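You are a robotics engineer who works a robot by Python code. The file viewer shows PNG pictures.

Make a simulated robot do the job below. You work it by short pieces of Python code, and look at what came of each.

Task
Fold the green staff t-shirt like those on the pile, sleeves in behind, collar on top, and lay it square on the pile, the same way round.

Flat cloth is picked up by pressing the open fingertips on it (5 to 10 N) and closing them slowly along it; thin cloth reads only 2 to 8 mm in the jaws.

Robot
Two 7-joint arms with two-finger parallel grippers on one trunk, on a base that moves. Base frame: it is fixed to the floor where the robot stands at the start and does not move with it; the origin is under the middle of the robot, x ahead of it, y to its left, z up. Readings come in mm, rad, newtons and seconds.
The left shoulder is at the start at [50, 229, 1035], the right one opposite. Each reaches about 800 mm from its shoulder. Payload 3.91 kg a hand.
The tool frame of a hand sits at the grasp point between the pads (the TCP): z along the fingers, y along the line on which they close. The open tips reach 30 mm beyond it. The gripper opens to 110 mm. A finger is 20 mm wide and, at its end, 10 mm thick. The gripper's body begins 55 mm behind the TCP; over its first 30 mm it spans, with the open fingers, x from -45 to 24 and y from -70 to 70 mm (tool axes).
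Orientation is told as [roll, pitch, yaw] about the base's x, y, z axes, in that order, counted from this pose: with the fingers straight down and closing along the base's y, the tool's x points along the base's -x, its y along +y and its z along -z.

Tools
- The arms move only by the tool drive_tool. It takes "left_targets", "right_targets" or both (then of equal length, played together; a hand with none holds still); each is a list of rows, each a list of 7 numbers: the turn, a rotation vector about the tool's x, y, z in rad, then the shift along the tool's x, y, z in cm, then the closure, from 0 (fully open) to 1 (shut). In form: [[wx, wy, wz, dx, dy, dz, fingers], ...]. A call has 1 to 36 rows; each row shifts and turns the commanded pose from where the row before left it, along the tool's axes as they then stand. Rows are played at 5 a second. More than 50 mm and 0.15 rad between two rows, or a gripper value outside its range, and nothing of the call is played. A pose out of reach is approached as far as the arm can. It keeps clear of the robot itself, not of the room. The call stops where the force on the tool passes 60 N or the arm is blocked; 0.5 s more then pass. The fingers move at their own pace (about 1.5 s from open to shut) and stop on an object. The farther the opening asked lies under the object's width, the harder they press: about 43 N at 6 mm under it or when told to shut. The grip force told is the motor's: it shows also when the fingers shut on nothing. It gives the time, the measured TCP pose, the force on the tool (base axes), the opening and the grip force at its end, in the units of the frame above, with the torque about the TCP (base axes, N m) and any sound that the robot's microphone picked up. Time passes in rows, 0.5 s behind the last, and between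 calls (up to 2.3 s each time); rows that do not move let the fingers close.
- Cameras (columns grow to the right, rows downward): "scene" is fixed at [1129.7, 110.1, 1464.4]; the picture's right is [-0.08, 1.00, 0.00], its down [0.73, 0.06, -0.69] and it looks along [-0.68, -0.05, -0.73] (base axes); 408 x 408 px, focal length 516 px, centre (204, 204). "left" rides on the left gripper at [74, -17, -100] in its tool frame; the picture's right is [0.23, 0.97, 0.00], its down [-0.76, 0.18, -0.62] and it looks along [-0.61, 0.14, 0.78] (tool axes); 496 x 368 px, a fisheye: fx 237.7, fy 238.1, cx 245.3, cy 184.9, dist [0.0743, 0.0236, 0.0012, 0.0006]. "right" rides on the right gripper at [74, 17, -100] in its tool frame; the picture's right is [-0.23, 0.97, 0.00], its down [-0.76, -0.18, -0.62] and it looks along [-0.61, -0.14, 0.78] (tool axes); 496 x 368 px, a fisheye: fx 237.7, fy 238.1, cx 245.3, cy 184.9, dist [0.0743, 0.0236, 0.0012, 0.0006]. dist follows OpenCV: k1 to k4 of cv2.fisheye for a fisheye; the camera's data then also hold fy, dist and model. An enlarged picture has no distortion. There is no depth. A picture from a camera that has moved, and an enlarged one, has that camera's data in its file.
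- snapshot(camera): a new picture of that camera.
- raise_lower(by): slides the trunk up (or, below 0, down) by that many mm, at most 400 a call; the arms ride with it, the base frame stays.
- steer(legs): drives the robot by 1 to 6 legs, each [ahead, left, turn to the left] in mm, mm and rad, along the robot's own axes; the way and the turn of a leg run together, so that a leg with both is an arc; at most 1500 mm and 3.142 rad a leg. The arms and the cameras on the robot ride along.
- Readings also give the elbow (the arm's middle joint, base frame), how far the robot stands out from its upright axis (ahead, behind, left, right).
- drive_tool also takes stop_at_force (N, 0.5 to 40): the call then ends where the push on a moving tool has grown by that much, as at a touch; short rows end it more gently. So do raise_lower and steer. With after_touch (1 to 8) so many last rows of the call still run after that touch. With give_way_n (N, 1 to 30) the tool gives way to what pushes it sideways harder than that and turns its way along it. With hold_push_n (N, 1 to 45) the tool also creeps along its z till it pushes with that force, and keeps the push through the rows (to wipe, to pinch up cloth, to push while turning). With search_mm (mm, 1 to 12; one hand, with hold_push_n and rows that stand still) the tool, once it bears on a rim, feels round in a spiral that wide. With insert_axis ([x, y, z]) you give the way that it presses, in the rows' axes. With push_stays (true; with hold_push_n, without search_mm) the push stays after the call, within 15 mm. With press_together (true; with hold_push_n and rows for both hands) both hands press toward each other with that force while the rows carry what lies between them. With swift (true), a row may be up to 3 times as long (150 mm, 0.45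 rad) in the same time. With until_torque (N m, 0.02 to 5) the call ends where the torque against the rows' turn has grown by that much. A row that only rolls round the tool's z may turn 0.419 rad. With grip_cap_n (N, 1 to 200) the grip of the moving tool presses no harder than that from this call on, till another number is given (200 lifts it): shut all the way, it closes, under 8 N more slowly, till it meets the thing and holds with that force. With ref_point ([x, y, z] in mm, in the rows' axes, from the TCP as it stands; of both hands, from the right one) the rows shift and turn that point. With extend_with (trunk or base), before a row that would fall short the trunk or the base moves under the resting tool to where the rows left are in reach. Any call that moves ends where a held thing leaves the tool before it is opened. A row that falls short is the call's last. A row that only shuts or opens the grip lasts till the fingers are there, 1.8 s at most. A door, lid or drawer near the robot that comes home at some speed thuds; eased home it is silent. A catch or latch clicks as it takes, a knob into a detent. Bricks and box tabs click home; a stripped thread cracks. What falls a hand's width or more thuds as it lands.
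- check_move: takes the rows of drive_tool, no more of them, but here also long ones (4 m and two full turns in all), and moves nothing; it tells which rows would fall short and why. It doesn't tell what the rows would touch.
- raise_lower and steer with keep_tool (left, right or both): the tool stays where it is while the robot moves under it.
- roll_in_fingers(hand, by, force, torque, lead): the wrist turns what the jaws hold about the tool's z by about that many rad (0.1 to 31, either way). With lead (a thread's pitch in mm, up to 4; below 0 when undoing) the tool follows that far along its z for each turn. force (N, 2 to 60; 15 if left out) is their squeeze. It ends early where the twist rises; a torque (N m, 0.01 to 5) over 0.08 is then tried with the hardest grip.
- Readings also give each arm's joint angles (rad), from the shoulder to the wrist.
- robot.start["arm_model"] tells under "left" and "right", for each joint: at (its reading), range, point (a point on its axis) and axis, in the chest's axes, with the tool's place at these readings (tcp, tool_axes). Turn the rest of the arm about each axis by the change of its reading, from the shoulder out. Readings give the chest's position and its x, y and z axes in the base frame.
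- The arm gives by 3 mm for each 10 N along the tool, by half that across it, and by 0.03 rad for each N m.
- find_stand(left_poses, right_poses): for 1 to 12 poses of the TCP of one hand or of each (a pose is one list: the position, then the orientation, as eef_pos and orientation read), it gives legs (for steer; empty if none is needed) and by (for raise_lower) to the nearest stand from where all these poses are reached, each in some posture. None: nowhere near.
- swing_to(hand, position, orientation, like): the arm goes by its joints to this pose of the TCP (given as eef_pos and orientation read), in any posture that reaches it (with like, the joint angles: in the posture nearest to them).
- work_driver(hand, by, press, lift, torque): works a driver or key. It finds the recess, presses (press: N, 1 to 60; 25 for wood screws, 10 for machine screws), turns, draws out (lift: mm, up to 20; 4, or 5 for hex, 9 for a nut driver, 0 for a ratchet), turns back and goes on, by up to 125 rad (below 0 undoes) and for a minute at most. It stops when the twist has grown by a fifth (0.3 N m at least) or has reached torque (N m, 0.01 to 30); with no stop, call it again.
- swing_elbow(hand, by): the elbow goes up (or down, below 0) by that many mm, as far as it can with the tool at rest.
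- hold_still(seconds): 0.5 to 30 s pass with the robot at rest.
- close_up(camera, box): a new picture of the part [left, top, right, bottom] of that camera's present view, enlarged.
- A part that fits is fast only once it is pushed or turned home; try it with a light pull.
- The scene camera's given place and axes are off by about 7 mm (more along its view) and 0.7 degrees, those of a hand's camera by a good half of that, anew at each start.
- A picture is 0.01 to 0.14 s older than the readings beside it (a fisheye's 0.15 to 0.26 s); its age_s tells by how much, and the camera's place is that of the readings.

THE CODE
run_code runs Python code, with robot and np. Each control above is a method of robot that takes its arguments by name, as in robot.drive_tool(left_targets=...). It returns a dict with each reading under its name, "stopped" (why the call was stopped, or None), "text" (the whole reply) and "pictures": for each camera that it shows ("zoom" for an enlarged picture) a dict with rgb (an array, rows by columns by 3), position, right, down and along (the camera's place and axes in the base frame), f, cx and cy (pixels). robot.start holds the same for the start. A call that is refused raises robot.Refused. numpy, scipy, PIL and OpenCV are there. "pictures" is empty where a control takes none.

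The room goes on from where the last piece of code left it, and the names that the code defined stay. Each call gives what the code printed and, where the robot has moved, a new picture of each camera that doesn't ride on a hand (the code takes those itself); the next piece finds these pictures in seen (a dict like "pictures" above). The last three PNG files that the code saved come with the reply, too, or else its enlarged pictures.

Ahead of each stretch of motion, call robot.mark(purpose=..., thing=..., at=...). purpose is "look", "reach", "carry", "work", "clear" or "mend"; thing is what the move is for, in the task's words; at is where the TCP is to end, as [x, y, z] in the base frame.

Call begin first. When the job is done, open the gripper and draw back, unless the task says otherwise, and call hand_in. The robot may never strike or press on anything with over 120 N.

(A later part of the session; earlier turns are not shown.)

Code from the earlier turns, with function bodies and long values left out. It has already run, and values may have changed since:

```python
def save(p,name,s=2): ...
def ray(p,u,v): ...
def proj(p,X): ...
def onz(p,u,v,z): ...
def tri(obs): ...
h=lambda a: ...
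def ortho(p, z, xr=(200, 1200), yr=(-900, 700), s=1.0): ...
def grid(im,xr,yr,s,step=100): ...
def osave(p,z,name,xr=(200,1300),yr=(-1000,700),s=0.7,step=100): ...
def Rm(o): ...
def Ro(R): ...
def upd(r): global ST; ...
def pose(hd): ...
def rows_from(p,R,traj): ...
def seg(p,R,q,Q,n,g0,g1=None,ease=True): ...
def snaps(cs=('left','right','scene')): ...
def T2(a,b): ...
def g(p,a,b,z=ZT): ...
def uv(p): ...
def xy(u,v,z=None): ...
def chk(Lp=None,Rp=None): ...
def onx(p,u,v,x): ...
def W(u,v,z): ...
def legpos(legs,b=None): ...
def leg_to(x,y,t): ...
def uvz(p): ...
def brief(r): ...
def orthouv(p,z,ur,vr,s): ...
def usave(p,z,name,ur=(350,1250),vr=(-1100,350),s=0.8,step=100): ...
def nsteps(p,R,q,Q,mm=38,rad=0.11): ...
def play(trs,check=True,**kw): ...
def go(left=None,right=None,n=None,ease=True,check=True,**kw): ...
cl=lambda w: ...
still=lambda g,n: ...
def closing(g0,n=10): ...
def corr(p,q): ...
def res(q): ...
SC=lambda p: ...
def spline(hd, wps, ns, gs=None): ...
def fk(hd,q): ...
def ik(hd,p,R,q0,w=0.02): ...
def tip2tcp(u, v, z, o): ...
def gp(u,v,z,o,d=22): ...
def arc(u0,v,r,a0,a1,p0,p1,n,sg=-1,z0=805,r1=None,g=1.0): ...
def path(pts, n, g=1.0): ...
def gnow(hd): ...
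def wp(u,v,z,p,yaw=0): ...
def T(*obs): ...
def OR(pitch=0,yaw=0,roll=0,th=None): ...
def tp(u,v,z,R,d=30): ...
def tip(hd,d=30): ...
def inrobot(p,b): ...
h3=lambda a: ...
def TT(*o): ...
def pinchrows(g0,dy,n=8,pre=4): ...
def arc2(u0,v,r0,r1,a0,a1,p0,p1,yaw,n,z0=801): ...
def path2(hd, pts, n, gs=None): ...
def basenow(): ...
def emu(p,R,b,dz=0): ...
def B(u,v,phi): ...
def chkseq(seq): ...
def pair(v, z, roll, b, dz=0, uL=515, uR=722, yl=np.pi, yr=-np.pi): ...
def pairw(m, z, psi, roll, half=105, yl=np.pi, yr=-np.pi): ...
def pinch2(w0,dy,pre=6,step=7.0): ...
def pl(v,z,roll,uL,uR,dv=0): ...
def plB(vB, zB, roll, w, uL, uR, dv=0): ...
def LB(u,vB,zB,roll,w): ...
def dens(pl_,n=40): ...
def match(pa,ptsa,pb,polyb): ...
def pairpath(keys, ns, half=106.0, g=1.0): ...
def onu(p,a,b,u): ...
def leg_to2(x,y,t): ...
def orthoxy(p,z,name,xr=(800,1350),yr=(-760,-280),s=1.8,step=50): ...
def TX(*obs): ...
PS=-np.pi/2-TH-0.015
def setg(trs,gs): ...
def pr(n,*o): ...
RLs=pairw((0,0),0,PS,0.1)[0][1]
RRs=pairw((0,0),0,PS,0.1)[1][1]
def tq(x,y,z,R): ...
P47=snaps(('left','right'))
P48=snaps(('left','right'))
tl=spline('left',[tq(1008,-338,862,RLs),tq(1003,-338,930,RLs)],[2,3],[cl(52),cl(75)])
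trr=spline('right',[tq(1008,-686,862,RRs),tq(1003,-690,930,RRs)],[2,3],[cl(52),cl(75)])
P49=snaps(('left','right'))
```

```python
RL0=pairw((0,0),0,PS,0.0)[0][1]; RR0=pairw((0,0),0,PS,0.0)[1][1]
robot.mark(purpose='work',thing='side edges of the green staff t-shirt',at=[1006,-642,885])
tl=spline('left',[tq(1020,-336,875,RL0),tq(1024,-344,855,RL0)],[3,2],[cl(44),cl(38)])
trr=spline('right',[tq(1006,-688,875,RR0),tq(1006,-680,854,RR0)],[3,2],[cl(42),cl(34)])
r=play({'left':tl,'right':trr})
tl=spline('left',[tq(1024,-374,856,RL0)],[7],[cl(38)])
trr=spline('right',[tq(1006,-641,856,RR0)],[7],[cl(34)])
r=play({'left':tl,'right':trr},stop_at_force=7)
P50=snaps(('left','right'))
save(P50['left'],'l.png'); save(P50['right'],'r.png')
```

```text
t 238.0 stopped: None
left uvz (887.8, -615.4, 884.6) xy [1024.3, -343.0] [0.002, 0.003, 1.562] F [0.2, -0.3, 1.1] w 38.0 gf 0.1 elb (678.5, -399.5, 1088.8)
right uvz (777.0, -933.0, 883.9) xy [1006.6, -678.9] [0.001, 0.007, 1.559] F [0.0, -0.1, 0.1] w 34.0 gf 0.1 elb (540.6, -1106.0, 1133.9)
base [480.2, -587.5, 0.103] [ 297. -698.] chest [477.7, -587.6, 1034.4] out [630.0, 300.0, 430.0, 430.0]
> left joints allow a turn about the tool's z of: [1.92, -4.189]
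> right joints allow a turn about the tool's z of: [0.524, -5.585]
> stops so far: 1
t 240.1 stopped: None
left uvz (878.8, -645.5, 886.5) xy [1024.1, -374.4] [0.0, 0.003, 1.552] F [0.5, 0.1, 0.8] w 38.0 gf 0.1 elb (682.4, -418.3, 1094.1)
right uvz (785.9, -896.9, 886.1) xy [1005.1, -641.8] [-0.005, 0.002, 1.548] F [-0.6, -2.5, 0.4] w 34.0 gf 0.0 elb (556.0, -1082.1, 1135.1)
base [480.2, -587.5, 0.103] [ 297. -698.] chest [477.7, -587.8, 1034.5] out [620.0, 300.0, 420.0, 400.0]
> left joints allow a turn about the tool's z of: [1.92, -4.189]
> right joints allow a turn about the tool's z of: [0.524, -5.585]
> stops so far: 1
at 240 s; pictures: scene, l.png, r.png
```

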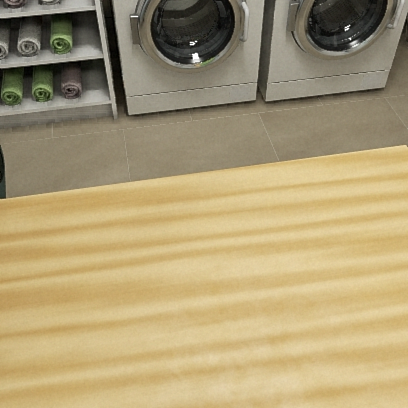

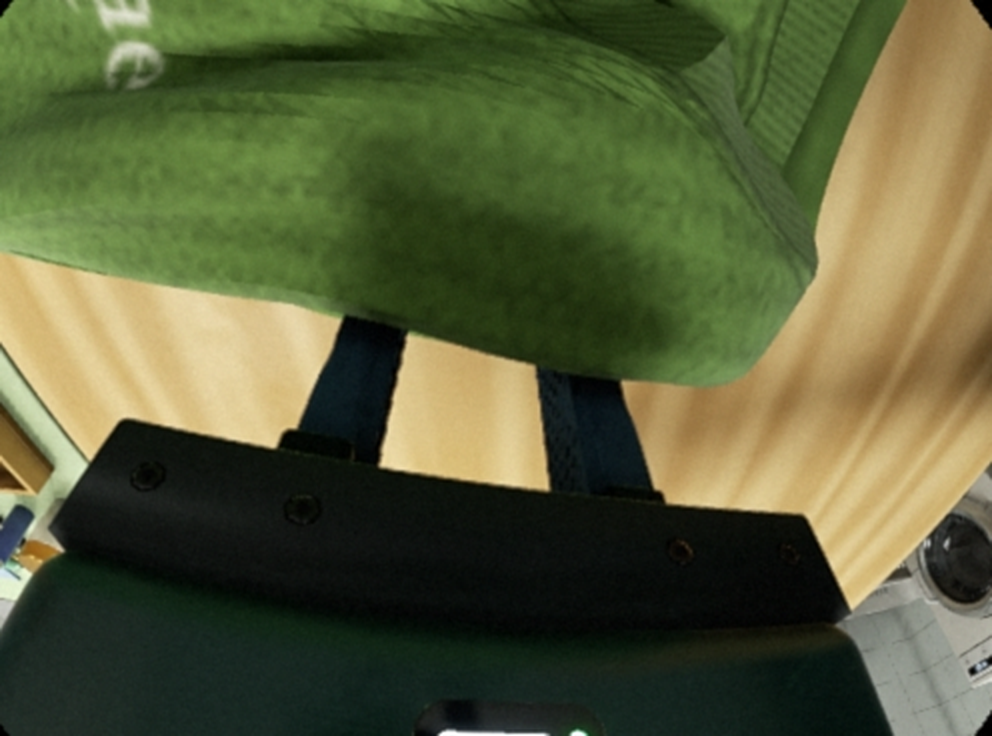

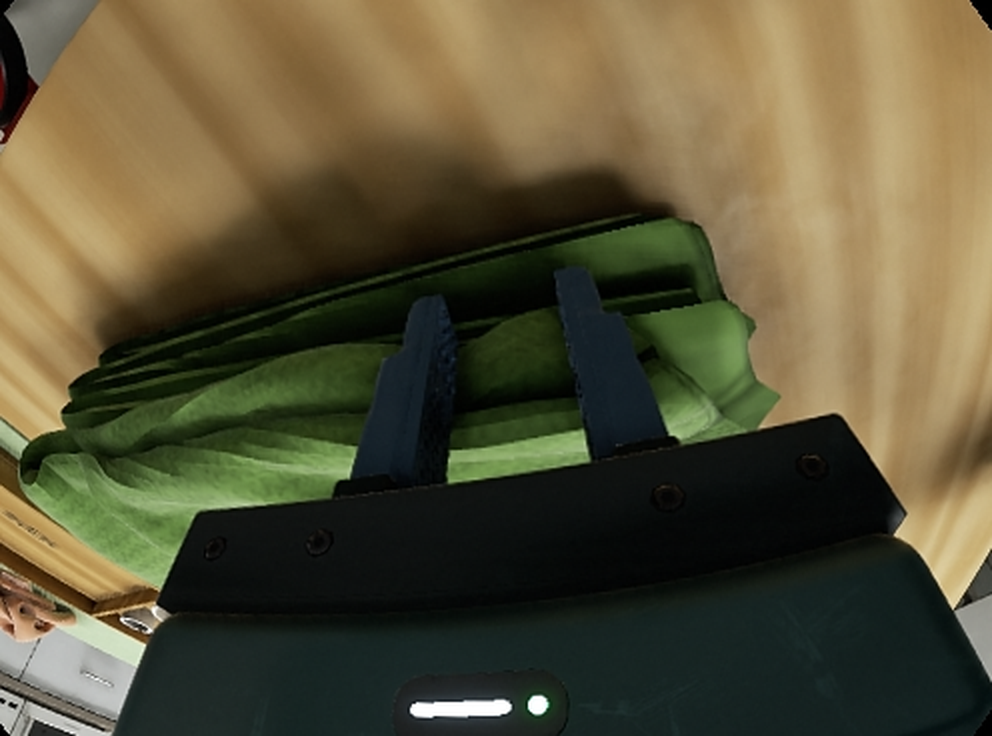

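```python
zz=robot.close_up(camera='right',box=[250,80,420,230])['pictures']['zoom']; save(zz,'zr.png',2)
zz2=robot.close_up(camera='right',box=[0,130,200,290])['pictures']['zoom']; save(zz2,'zr2.png',2)
for nm,p,a,b in [('top shoulder now',P50['right'],730,302),('top shoulder P48',P48['right'],748,332),('2nd shoulder now',P50['right'],690,220),('2nd shoulder P48',P48['right'],720,286),('top tip now',P50['right'],780,397),('2nd tip now',P50['right'],756,325),('top far now',P50['right'],63,412),('top far P48',P48['right'],97,417),('top far P47',P47['right'],127,465),('top shoulder P47',P47['right'],742,410),('2nd shoulder P47',P47['right'],718,360)]:
    print(nm,[np.round(onz(p,h(a),h(b),z),0)[:2] for z in (820,835,850,860)])
```

```text
top shoulder now [array([ 910., -597.]), array([ 917., -608.]), array([ 923., -618.]), array([ 928., -625.])]
top shoulder P48 [array([ 914., -616.]), array([ 920., -627.]), array([ 926., -639.]), array([ 930., -647.])]
2nd shoulder now [array([ 927., -638.]), array([ 932., -645.]), array([ 937., -652.]), array([ 941., -656.])]
2nd shoulder P48 [array([ 927., -639.]), array([ 931., -649.]), array([ 936., -658.]), array([ 939., -664.])]
top tip now [array([ 877., -532.]), array([ 887., -549.]), array([ 897., -565.]), array([ 903., -576.])]
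2nd tip now [array([ 896., -582.]), array([ 904., -594.]), array([ 912., -606.]), array([ 918., -614.])]
top far now [array([1284., -619.]), array([1257., -628.]), array([1230., -636.]), array([1212., -642.])]
top far P48 [array([1297., -616.]), array([1266., -628.]), array([1235., -640.]), array([1215., -647.])]
top far P47 [array([1296., -611.]), array([1264., -627.]), array([1232., -642.]), array([1211., -653.])]
top shoulder P47 [array([ 912., -609.]), array([ 919., -625.]), array([ 925., -641.]), array([ 929., -652.])]
2nd shoulder P47 [array([ 926., -641.]), array([ 931., -654.]), array([ 936., -667.]), array([ 939., -675.])]
at 240 s; pictures: zr.png, zr2.png
```

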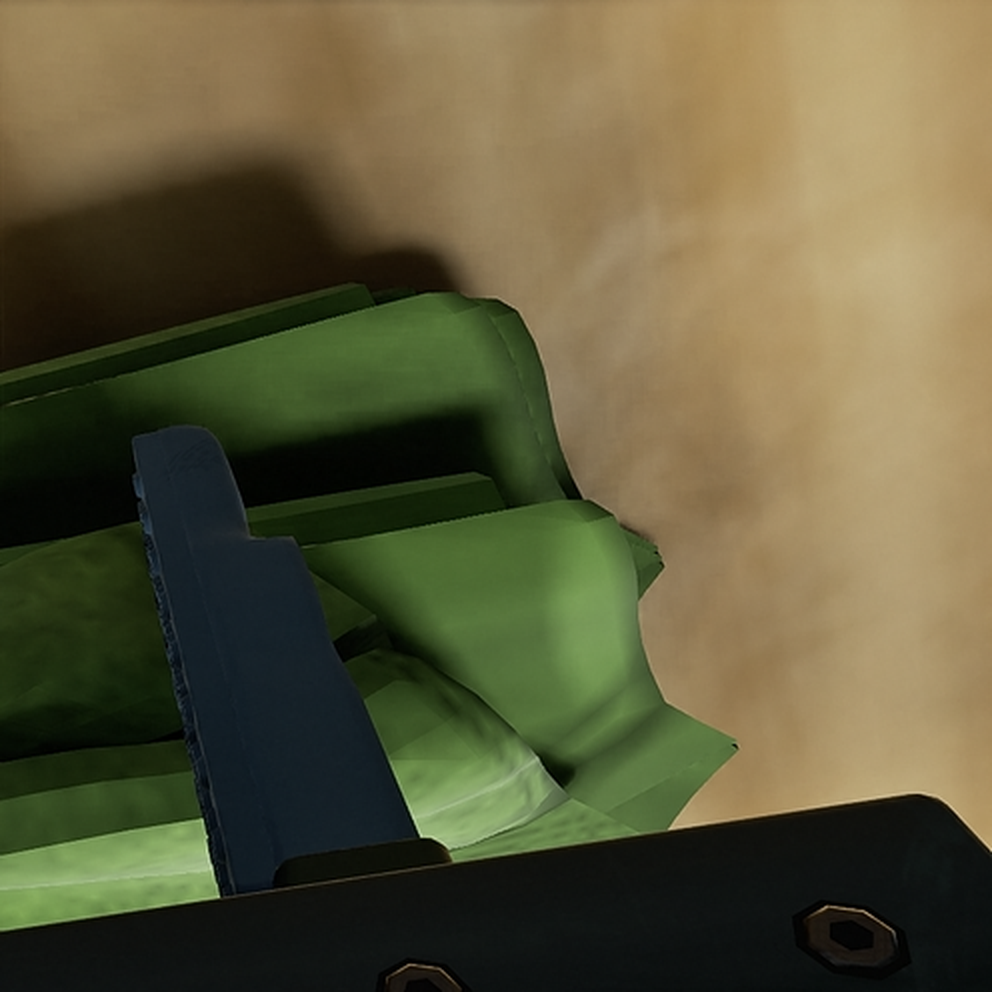

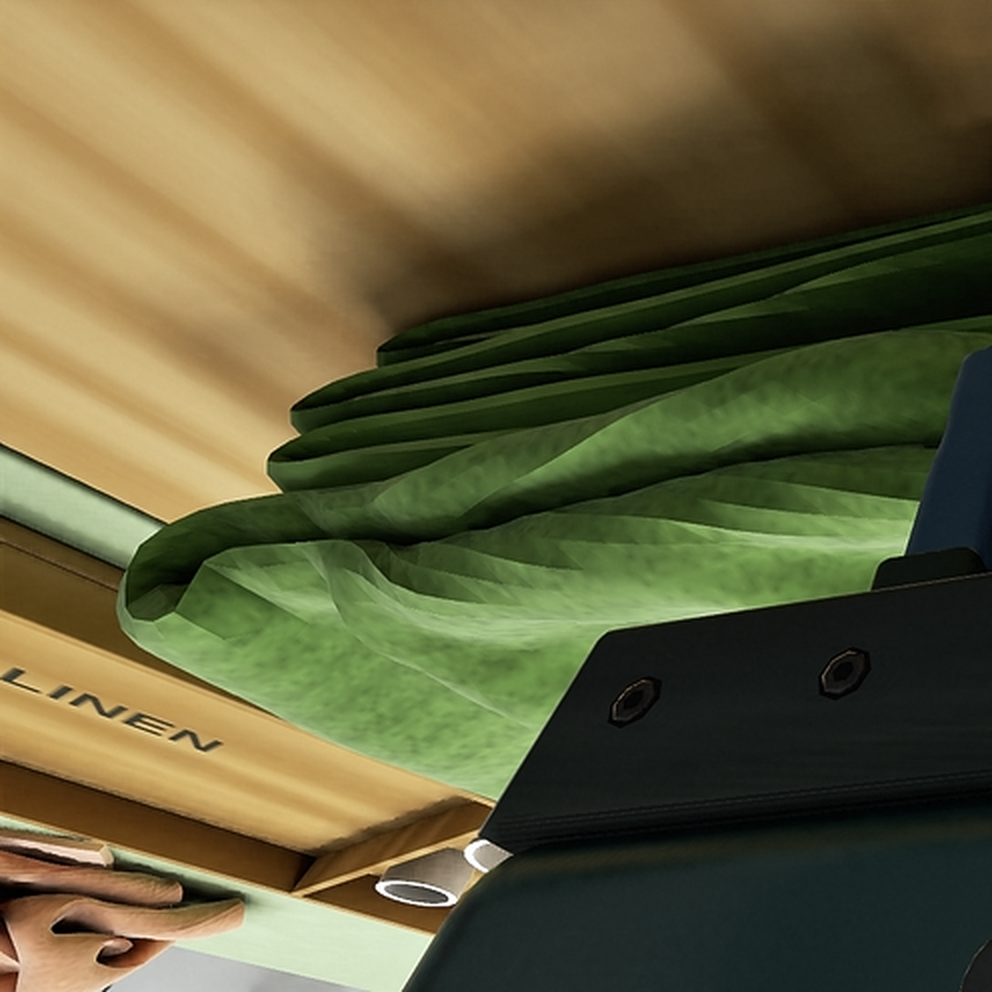

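```python
robot.mark(purpose='mend',thing='top shirt of the pile',at=[1050,-316,872])
tl=spline('left',[tq(1026,-335,860,RL0),tq(1050,-316,842,RL0)],[3,4],[cl(40),cl(100)])
trr=spline('right',[tq(1006,-678,862,RR0),tq(990,-700,935,RR0)],[3,4],[cl(36),cl(100)])
r=play({'left':tl,'right':trr})
P51=snaps(('left','right'))
save(P51['left'],'l.png'); save(P51['right'],'r.png'); orthoxy(P51['right'],850,'or.png')
```

```text
t 241.9 stopped: None
left uvz (919.7, -595.7, 871.8) xy [1049.5, -315.2] [-0.003, -0.002, 1.552] F [-0.1, -0.5, 0.7] w 99.8 gf 0.0 elb (683.6, -410.2, 1079.3)
right uvz (755.8, -949.8, 964.8) xy [991.0, -701.0] [0.0, -0.009, 1.555] F [0.4, 0.0, -0.2] w 99.8 gf 0.1 elb (508.8, -1122.7, 1168.2)
base [480.2, -587.5, 0.103] [ 297. -698.] chest [477.8, -587.7, 1034.3] out [660.0, 300.0, 420.0, 450.0]
> left joints allow a turn about the tool's z of: [1.745, -4.189]
> right joints allow a turn about the tool's z of: [0.524, -5.585]
> stops so far: 1
at 242 s; pictures: scene, l.png, r.png, or.png
```

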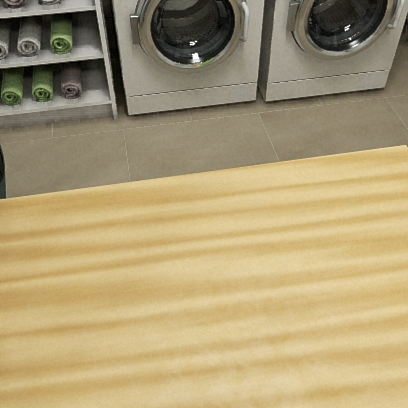

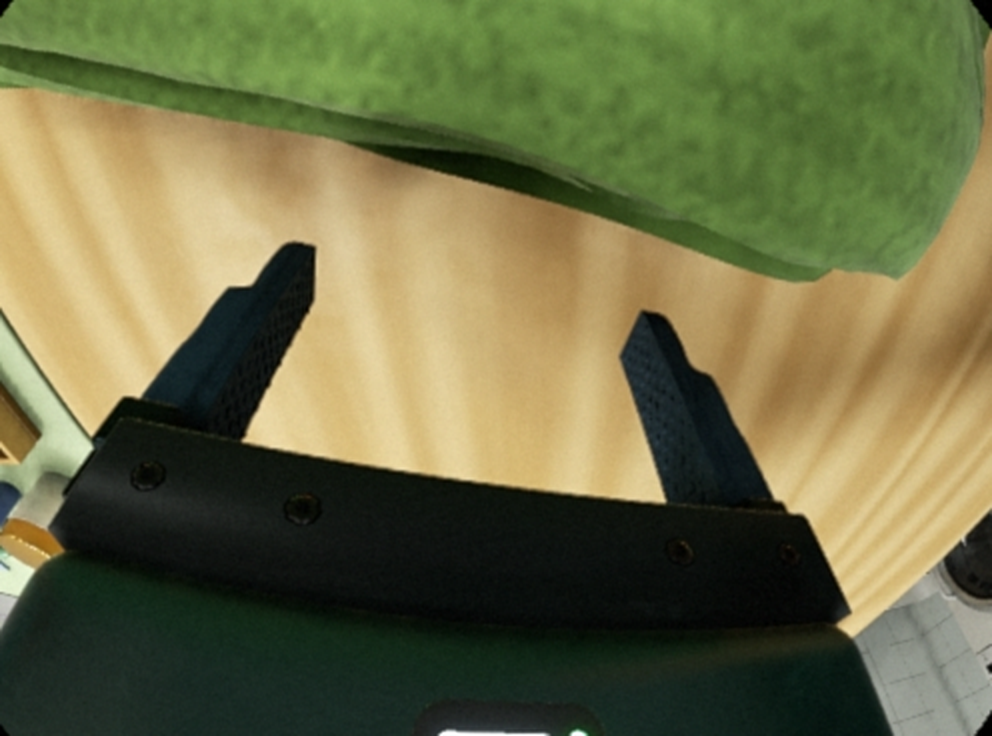

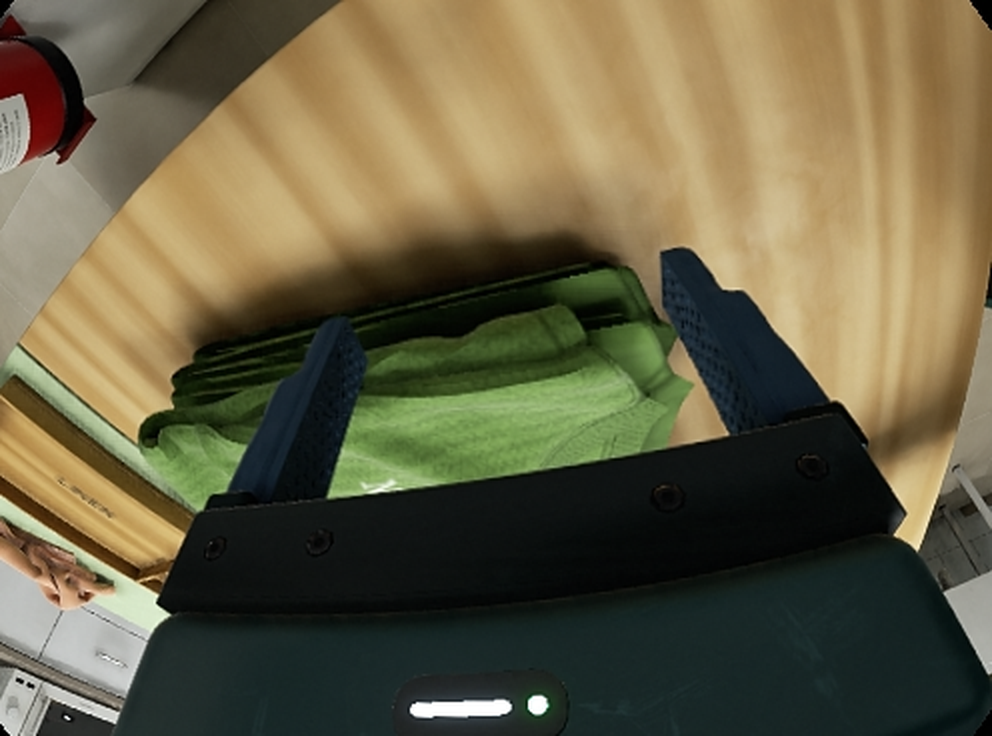

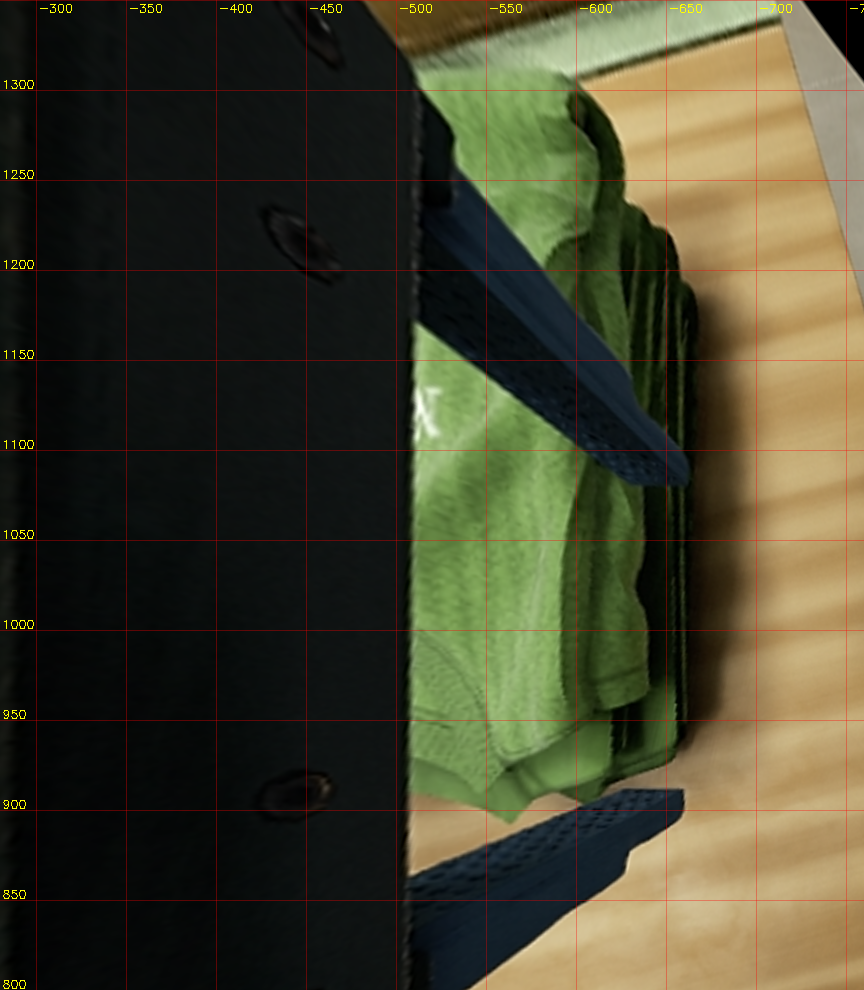

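```python
for nm,a,b in [('a',20,88),('b',330,140),('c',560,203),('d',815,282),('e',900,278)]:
    print(nm,[np.round(onz(P51['left'],h(a),h(b),z),0)[:2] for z in (840,850,860,875)])
robot.mark(purpose='mend',thing='top shirt of the pile',at=[1050,-354,872])
tl=spline('left',[tq(1050,-354,842,RL0)],[8],[cl(100)])
r=play({'left':tl},stop_at_force=9)
P52=snaps(('left','right'))
save(P52['left'],'l.png'); save(P52['right'],'r.png'); orthoxy(P52['right'],850,'or.png')
```

```text
a [array([1208., -364.]), array([1197., -366.]), array([1186., -368.]), array([1170., -371.])]
b [array([1103., -355.]), array([1100., -358.]), array([1097., -361.]), array([1092., -364.])]
c [array([1036., -350.]), array([1039., -353.]), array([1041., -356.]), array([1044., -360.])]
d [array([ 942., -348.]), array([ 951., -351.]), array([ 960., -354.]), array([ 974., -359.])]
e [array([ 905., -360.]), array([ 917., -362.]), array([ 929., -364.]), array([ 948., -368.])]
t 243.9 stopped: None
left uvz (909.5, -633.2, 872.6) xy [1050.1, -354.1] [0.002, -0.005, 1.56] F [-0.4, 1.5, 1.5] w 99.8 gf 0.0 elb (687.7, -432.2, 1080.1)
right uvz (756.0, -949.5, 964.7) xy [991.1, -700.6] [0.0, -0.009, 1.555] F [0.1, -0.2, -0.1] w 99.8 gf 0.1 elb (508.8, -1122.7, 1168.2)
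base [480.2, -587.5, 0.103] [ 297. -698.] chest [477.7, -587.6, 1034.4] out [660.0, 300.0, 400.0, 450.0]
> left joints allow a turn about the tool's z of: [1.92, -4.189]
> stops so far: 1
at 244 s; pictures: scene, l.png, r.png, or.png
```

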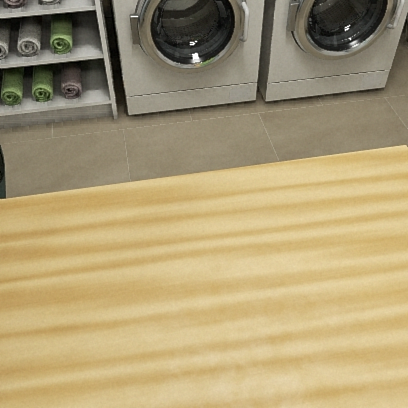

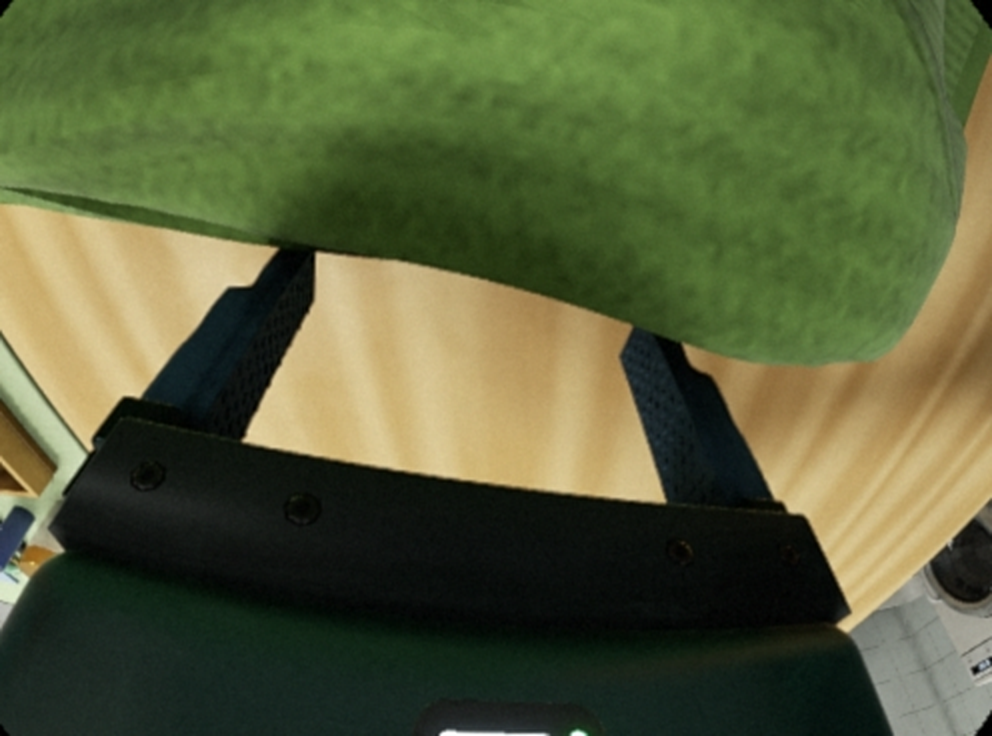

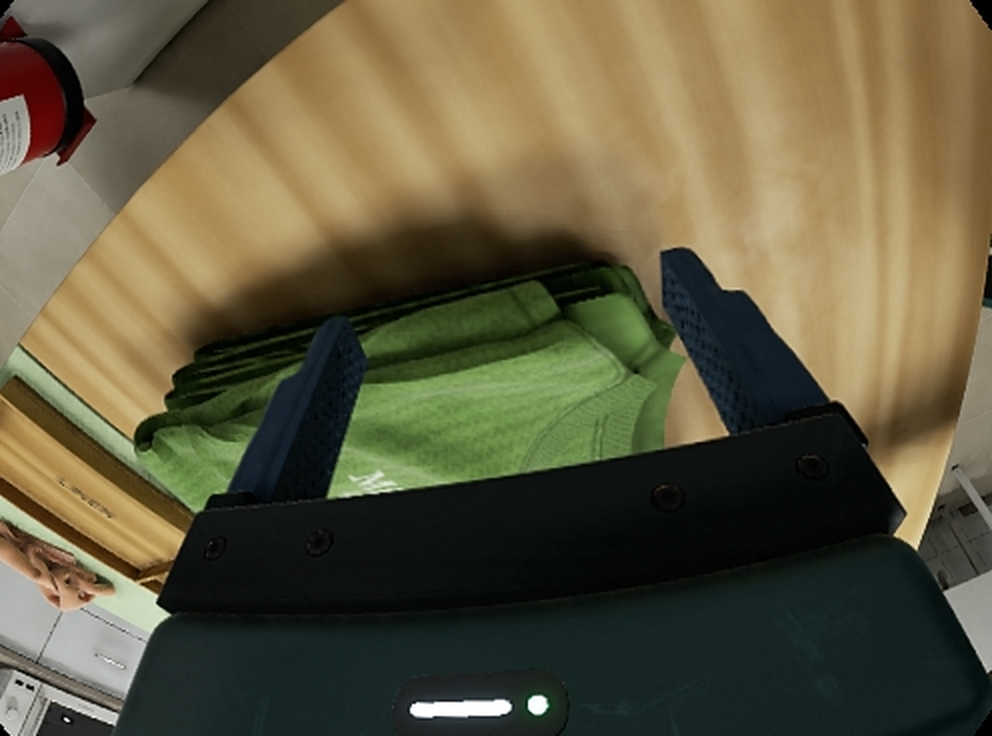

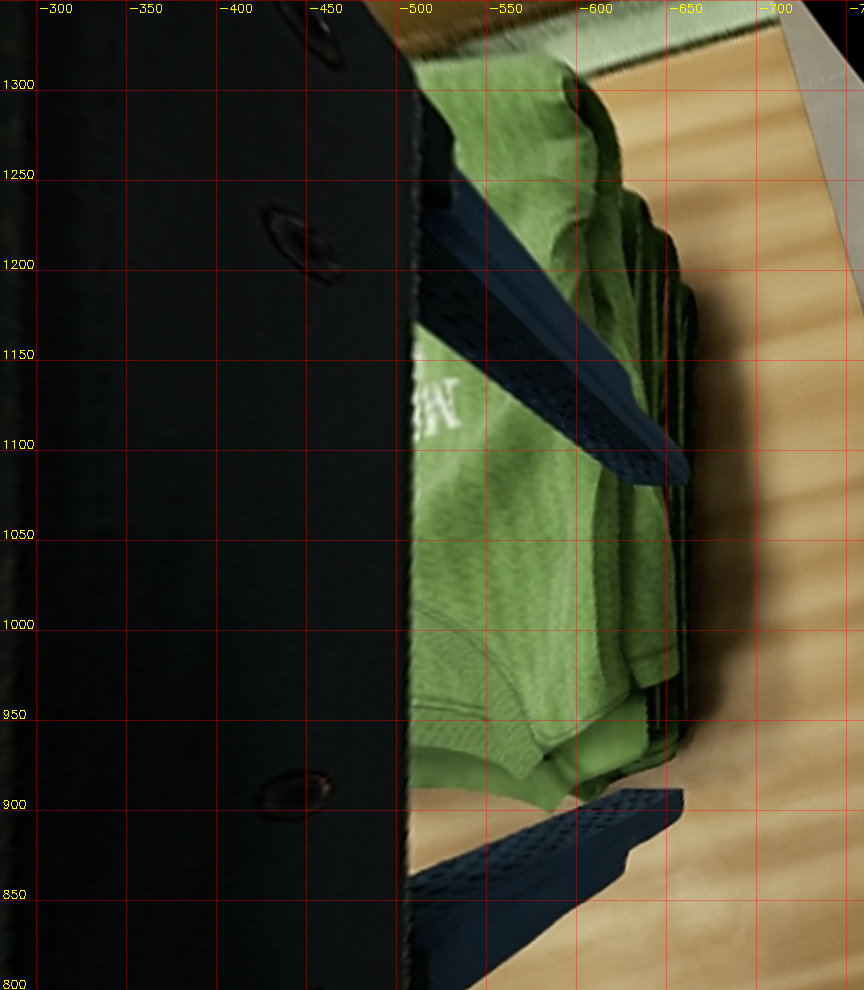

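```python
RLv=pairw((0,0),0,PS,0.2)[0][1]; RRv=pairw((0,0),0,PS,0.2)[1][1]
robot.mark(purpose='clear',thing='green staff t-shirt',at=[995,-450,1130])
tl=spline('left',[tq(1048,-332,856,RL0),tq(1035,-335,950,RLs),tq(1000,-450,1100,RLv)],[2,3,6],[cl(100),cl(104),0])
trr=spline('right',[tq(992,-698,960,RR0),tq(996,-688,1025,RRs),tq(1000,-675,1100,RRv)],[2,3,6],[cl(100),cl(104),0])
r=play({'left':tl,'right':trr})
P53=snaps(('left','right'))
zr3=robot.close_up(camera='right',box=[125,30,365,250])['pictures']['zoom']; save(zr3,'zr.png',2)
orthoxy(P53['left'],878,'ol.png'); orthoxy(P53['right'],878,'or.png')
```

```text
t 247.0 stopped: None
left uvz (827.8, -709.5, 1129.4) xy [993.0, -450.1] [-0.199, -0.002, 1.557] F [0.0, -0.5, 1.0] w 108.9 gf 0.0 elb (641.3, -462.6, 1207.0)
right uvz (766.7, -925.3, 1129.1) xy [994.6, -674.4] [-0.197, 0.005, 1.56] F [0.5, -0.2, -0.6] w 110.0 gf 0.0 elb (493.6, -1077.8, 1232.0)
base [480.2, -587.5, 0.103] [ 297. -698.] chest [477.6, -587.8, 1034.3] out [590.0, 300.0, 360.0, 410.0]
> left joints allow a turn about the tool's z of: [2.094, -4.189]
> right joints allow a turn about the tool's z of: [0.524, -5.585]
> stops so far: 1
at 247 s; pictures: scene, zr.png, ol.png, or.png
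```

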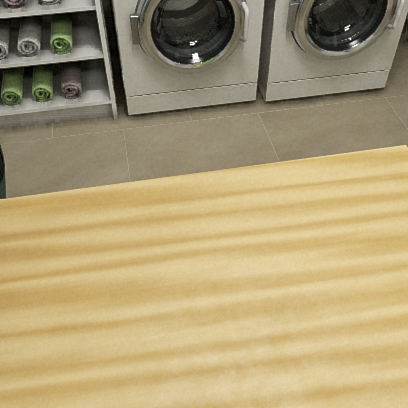

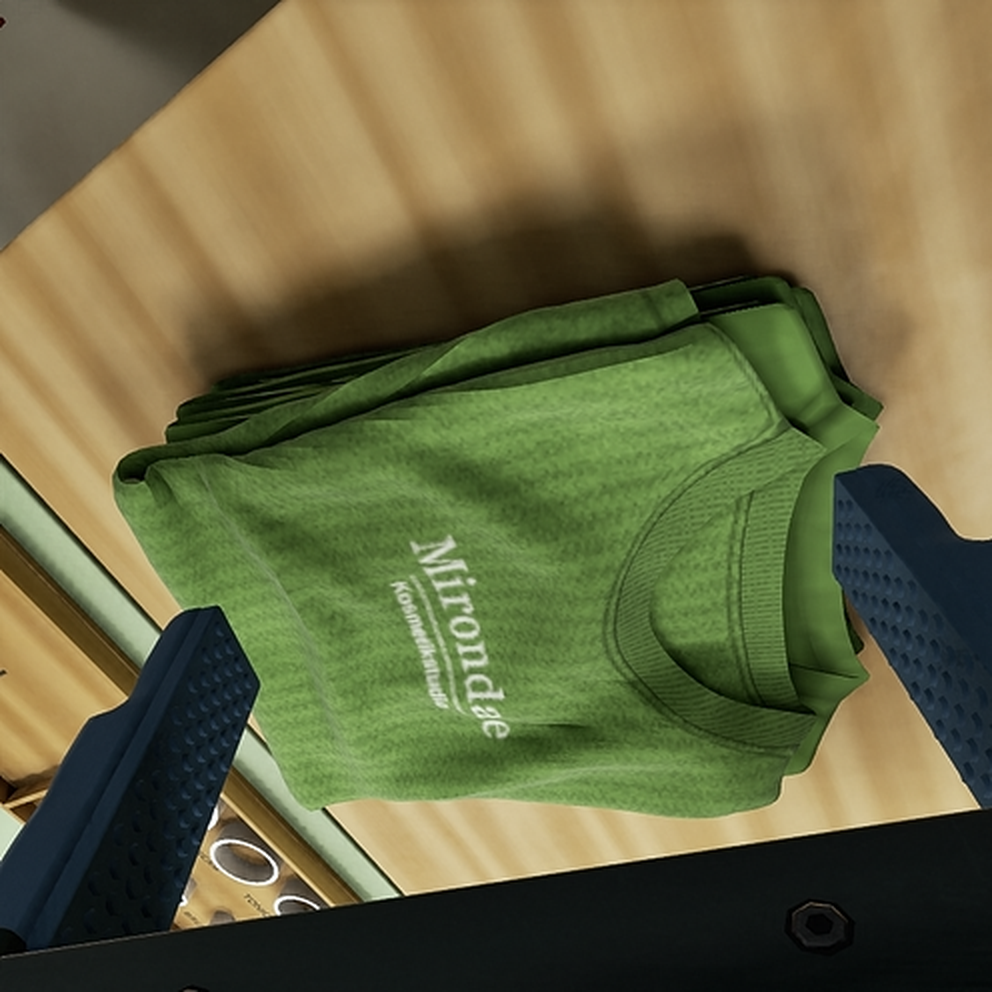

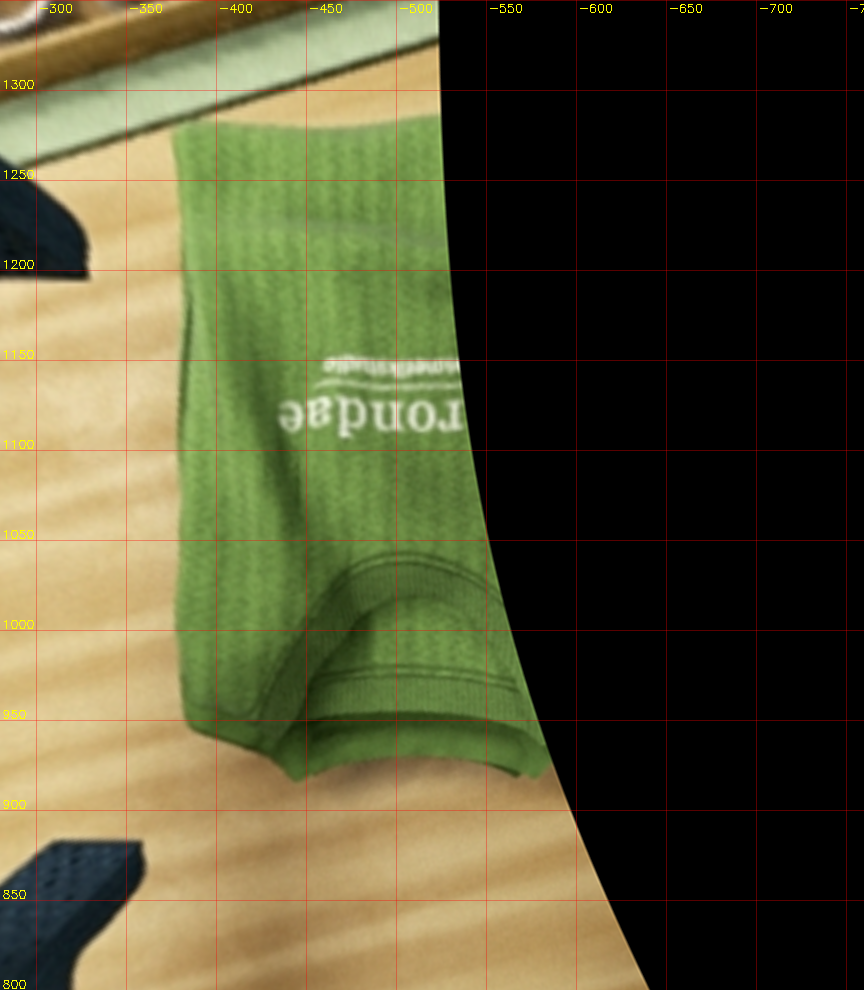

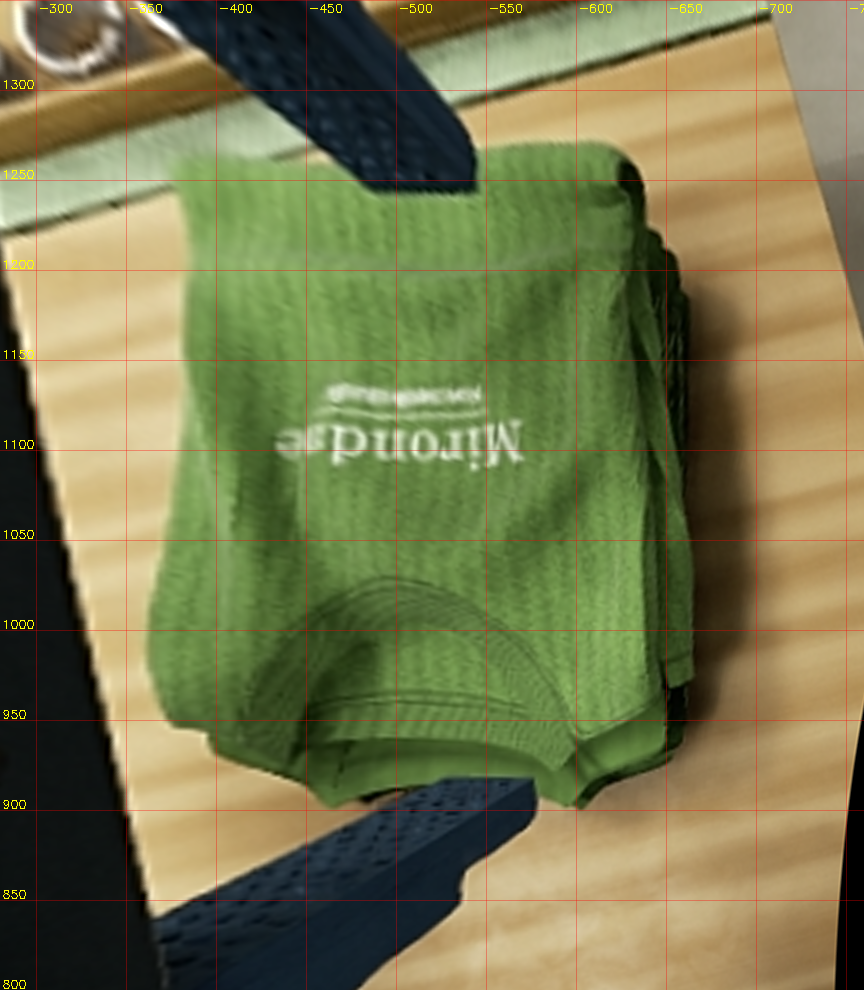

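```python
zl3=robot.close_up(camera='left',box=[160,0,380,150])['pictures']['zoom']; save(zl3,'zl.png',2)
zr4=robot.close_up(camera='right',box=[215,125,345,235])['pictures']['zoom']; save(zr4,'zr.png',2)
```

```text
at 247 s; pictures: zl.png, zr.png
```

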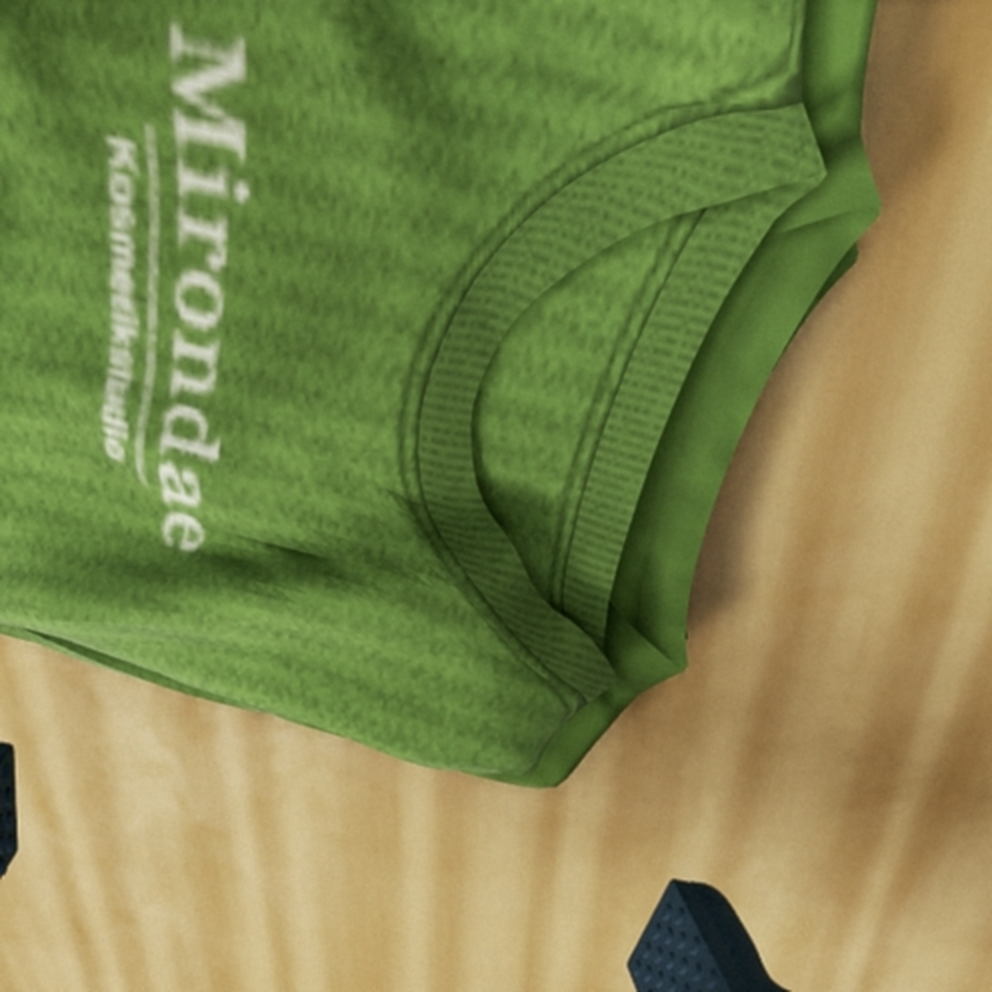

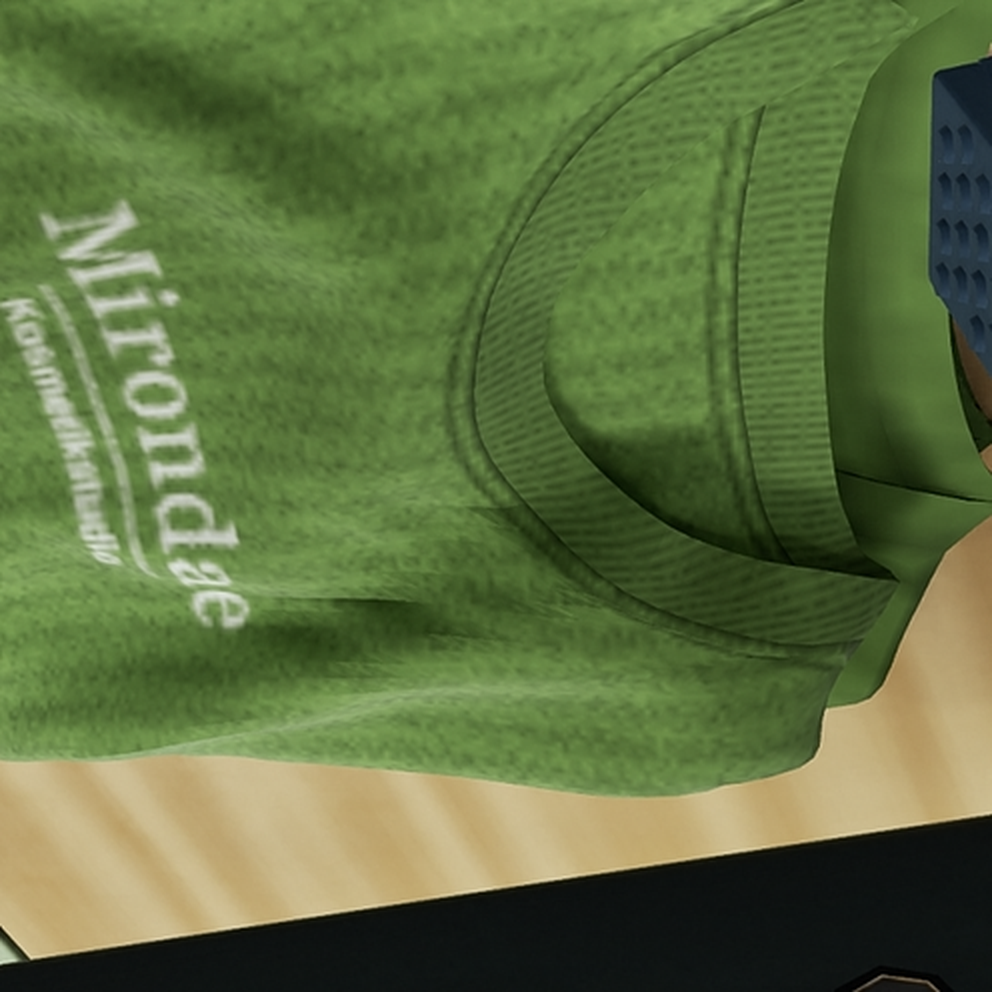

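```python
import cv2
from scipy import ndimage as ndi
pr('left tip',(zl3,614,678),(zr4,897,580))
pr('left collar/shoulder',(zl3,572,714),(zr4,843,655))
pr('left shoulder corner',(zl3,530,770),(zr4,816,757))
pr('e',(zl3,180,535),(zr4,222,610))
pr('M',(zl3,174,28),(zr4,43,215))
pr('right tip',(zl3,826,174),(zr4,918,22))
def hm(pl,pr_,xr=(930,1180),yr=(-600,-350),dxs=(12,14,16,18)):
    zs=np.arange(850,936,2.0); best=None
    def g(p,z,dx):
        im=ortho(p,z,(xr[0]+dx,xr[1]+dx),yr,2.0).astype(np.float32).mean(2)
        v=ndi.minimum_filter((im>3).astype(np.float32),9)
        return (ndi.gaussian_filter(im,1.2)-ndi.gaussian_filter(im,7))*v
    vol=[]
    for z in zs:
        b=g(pr_,z,-7); cs=[]
        for dx in dxs:
            a=g(pl,z,dx-7); f=lambda x:ndi.gaussian_filter(x,14)
            cs.append(f(a*b)/np.sqrt(f(a*a)*f(b*b)+1e-3))
        vol.append(np.max(cs,0))
    vol=np.array(vol); return zs[vol.argmax(0)],vol.max(0)
Z,C=hm(zl3,zr4)
print('     '+' '.join('%7d'%(-350-j/2) for j in range(40,500,40)))
for i in range(20,500,40): print('%4d '%(1180-i/2)+' '.join('%3d/%.1f'%(Z[i,j],C[i,j]) for j in range(40,500,40)))
```

```text
left tip [ 930. -430.  867.] [7.1, 7.1]
left collar/shoulder [ 944. -415.  879.] [6.0, 6.0]
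left shoulder corner [ 953. -394.  895.] [6.8, 6.8]
e [1110. -441.  882.] [7.8, 7.8]
M [1119. -573.  888.] [7.7, 7.7]
right tip [ 926. -583.  868.] [7.3, 7.3]
        -370    -390    -410    -430    -450    -470    -490    -510    -530    -550    -570    -590
1170 880/0.5 878/0.4 888/0.5 898/0.6 918/0.5 934/0.4 850/0.1 850/0.2 850/0.2 854/0.1 856/0.0 852/0.0
1150 874/0.4 876/0.4 896/0.5 878/0.6 876/0.7 880/0.8 878/0.8 850/0.7 856/0.6 880/0.5 858/0.1 856/0.1
1130 876/0.6 894/0.2 898/0.4 878/0.6 880/0.7 882/0.9 878/0.9 878/0.9 878/0.9 882/0.6 888/0.5 856/0.2
1110 878/0.7 872/0.3 898/0.4 880/0.8 880/0.5 884/0.8 878/0.9 878/1.0 878/0.9 896/0.7 888/0.7 890/0.2
1090 880/0.5 894/0.3 896/0.4 884/0.6 882/0.5 886/0.8 880/0.7 878/0.9 880/0.9 882/0.9 886/0.7 880/0.3
1070 860/0.2 874/0.4 894/0.5 900/0.5 886/0.8 888/0.7 890/0.6 906/0.3 884/0.6 916/0.5 894/0.3 862/0.3
1050 892/0.3 892/0.4 896/0.5 900/0.5 888/0.5 886/0.7 890/0.5 892/0.6 894/0.5 894/0.6 894/0.6 884/0.4
1030 898/0.6 898/0.5 900/0.7 902/0.7 898/0.4 884/0.7 884/0.8 890/0.5 894/0.8 892/0.6 886/0.7 884/0.6
1010 858/0.3 902/0.7 904/0.6 904/0.6 902/0.5 894/0.4 874/0.8 874/0.8 892/0.4 882/0.5 884/0.5 882/0.7
 990 862/0.3 904/0.7 906/0.6 906/0.7 902/0.7 892/0.5 872/0.9 872/0.9 872/0.7 870/0.3 876/0.6 878/0.5
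 970 860/0.2 898/0.4 882/0.3 850/0.5 882/0.5 868/0.7 868/0.9 868/0.9 868/0.8 870/0.7 872/0.4 874/0.6
 950 858/0.3 860/0.4 872/0.2 876/0.2 886/0.6 868/0.9 868/0.9 868/0.9 868/0.9 878/0.9 872/0.6 902/0.1
at 247 s; pictures: none, as the robot has not moved
```

```python
robot.mark(purpose='work',thing='left shoulder of the green staff t-shirt',at=[1015,-414,902])
tl=spline('left',[tq(1013,-428,985,RLs),tq(1015,-422,915,RL0)],[4,4],[cl(70),cl(50)])
r=play({'left':tl})
tl=spline('left',[tq(1015,-413,868,RL0)],[6],[cl(50)])
r=play({'left':tl},stop_at_force=3.5)
P54=snaps(('left','right'))
save(P54['left'],'l.png'); save(P54['right'],'r.png')
```

```text
t 249.1 stopped: None
left uvz (858.5, -688.7, 944.1) xy [1016.7, -421.6] [-0.002, 0.007, 1.557] F [0.1, -0.2, 0.8] w 49.6 gf 0.0 elb (680.7, -445.8, 1120.9)
right uvz (766.8, -925.5, 1129.4) xy [994.7, -674.6] [-0.197, 0.005, 1.56] F [0.5, -0.2, -0.4] w 110.0 gf 0.0 elb (491.2, -1076.0, 1235.1)
base [480.2, -587.5, 0.103] [ 297. -698.] chest [477.7, -587.7, 1033.8] out [610.0, 300.0, 390.0, 410.0]
> left joints allow a turn about the tool's z of: [2.094, -4.014]
> stops so far: 1
t 251.3 stopped: None
left uvz (858.9, -680.7, 899.9) xy [1014.8, -413.8] [0.0, -0.003, 1.555] F [0.4, -0.6, 3.8] w 49.6 gf 0.0 elb (684.3, -436.5, 1101.0)
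right uvz (766.7, -925.5, 1129.5) xy [994.6, -674.6] [-0.197, 0.005, 1.56] F [0.5, -0.2, -0.3] w 110.0 gf 0.1 elb (492.1, -1076.2, 1235.1)
base [480.2, -587.5, 0.103] [ 297. -698.] chest [477.6, -587.7, 1033.9] out [610.0, 300.0, 400.0, 410.0]
> left joints allow a turn about the tool's z of: [2.094, -4.014]
> stops so far: 1
at 251 s; pictures: scene, l.png, r.png
```

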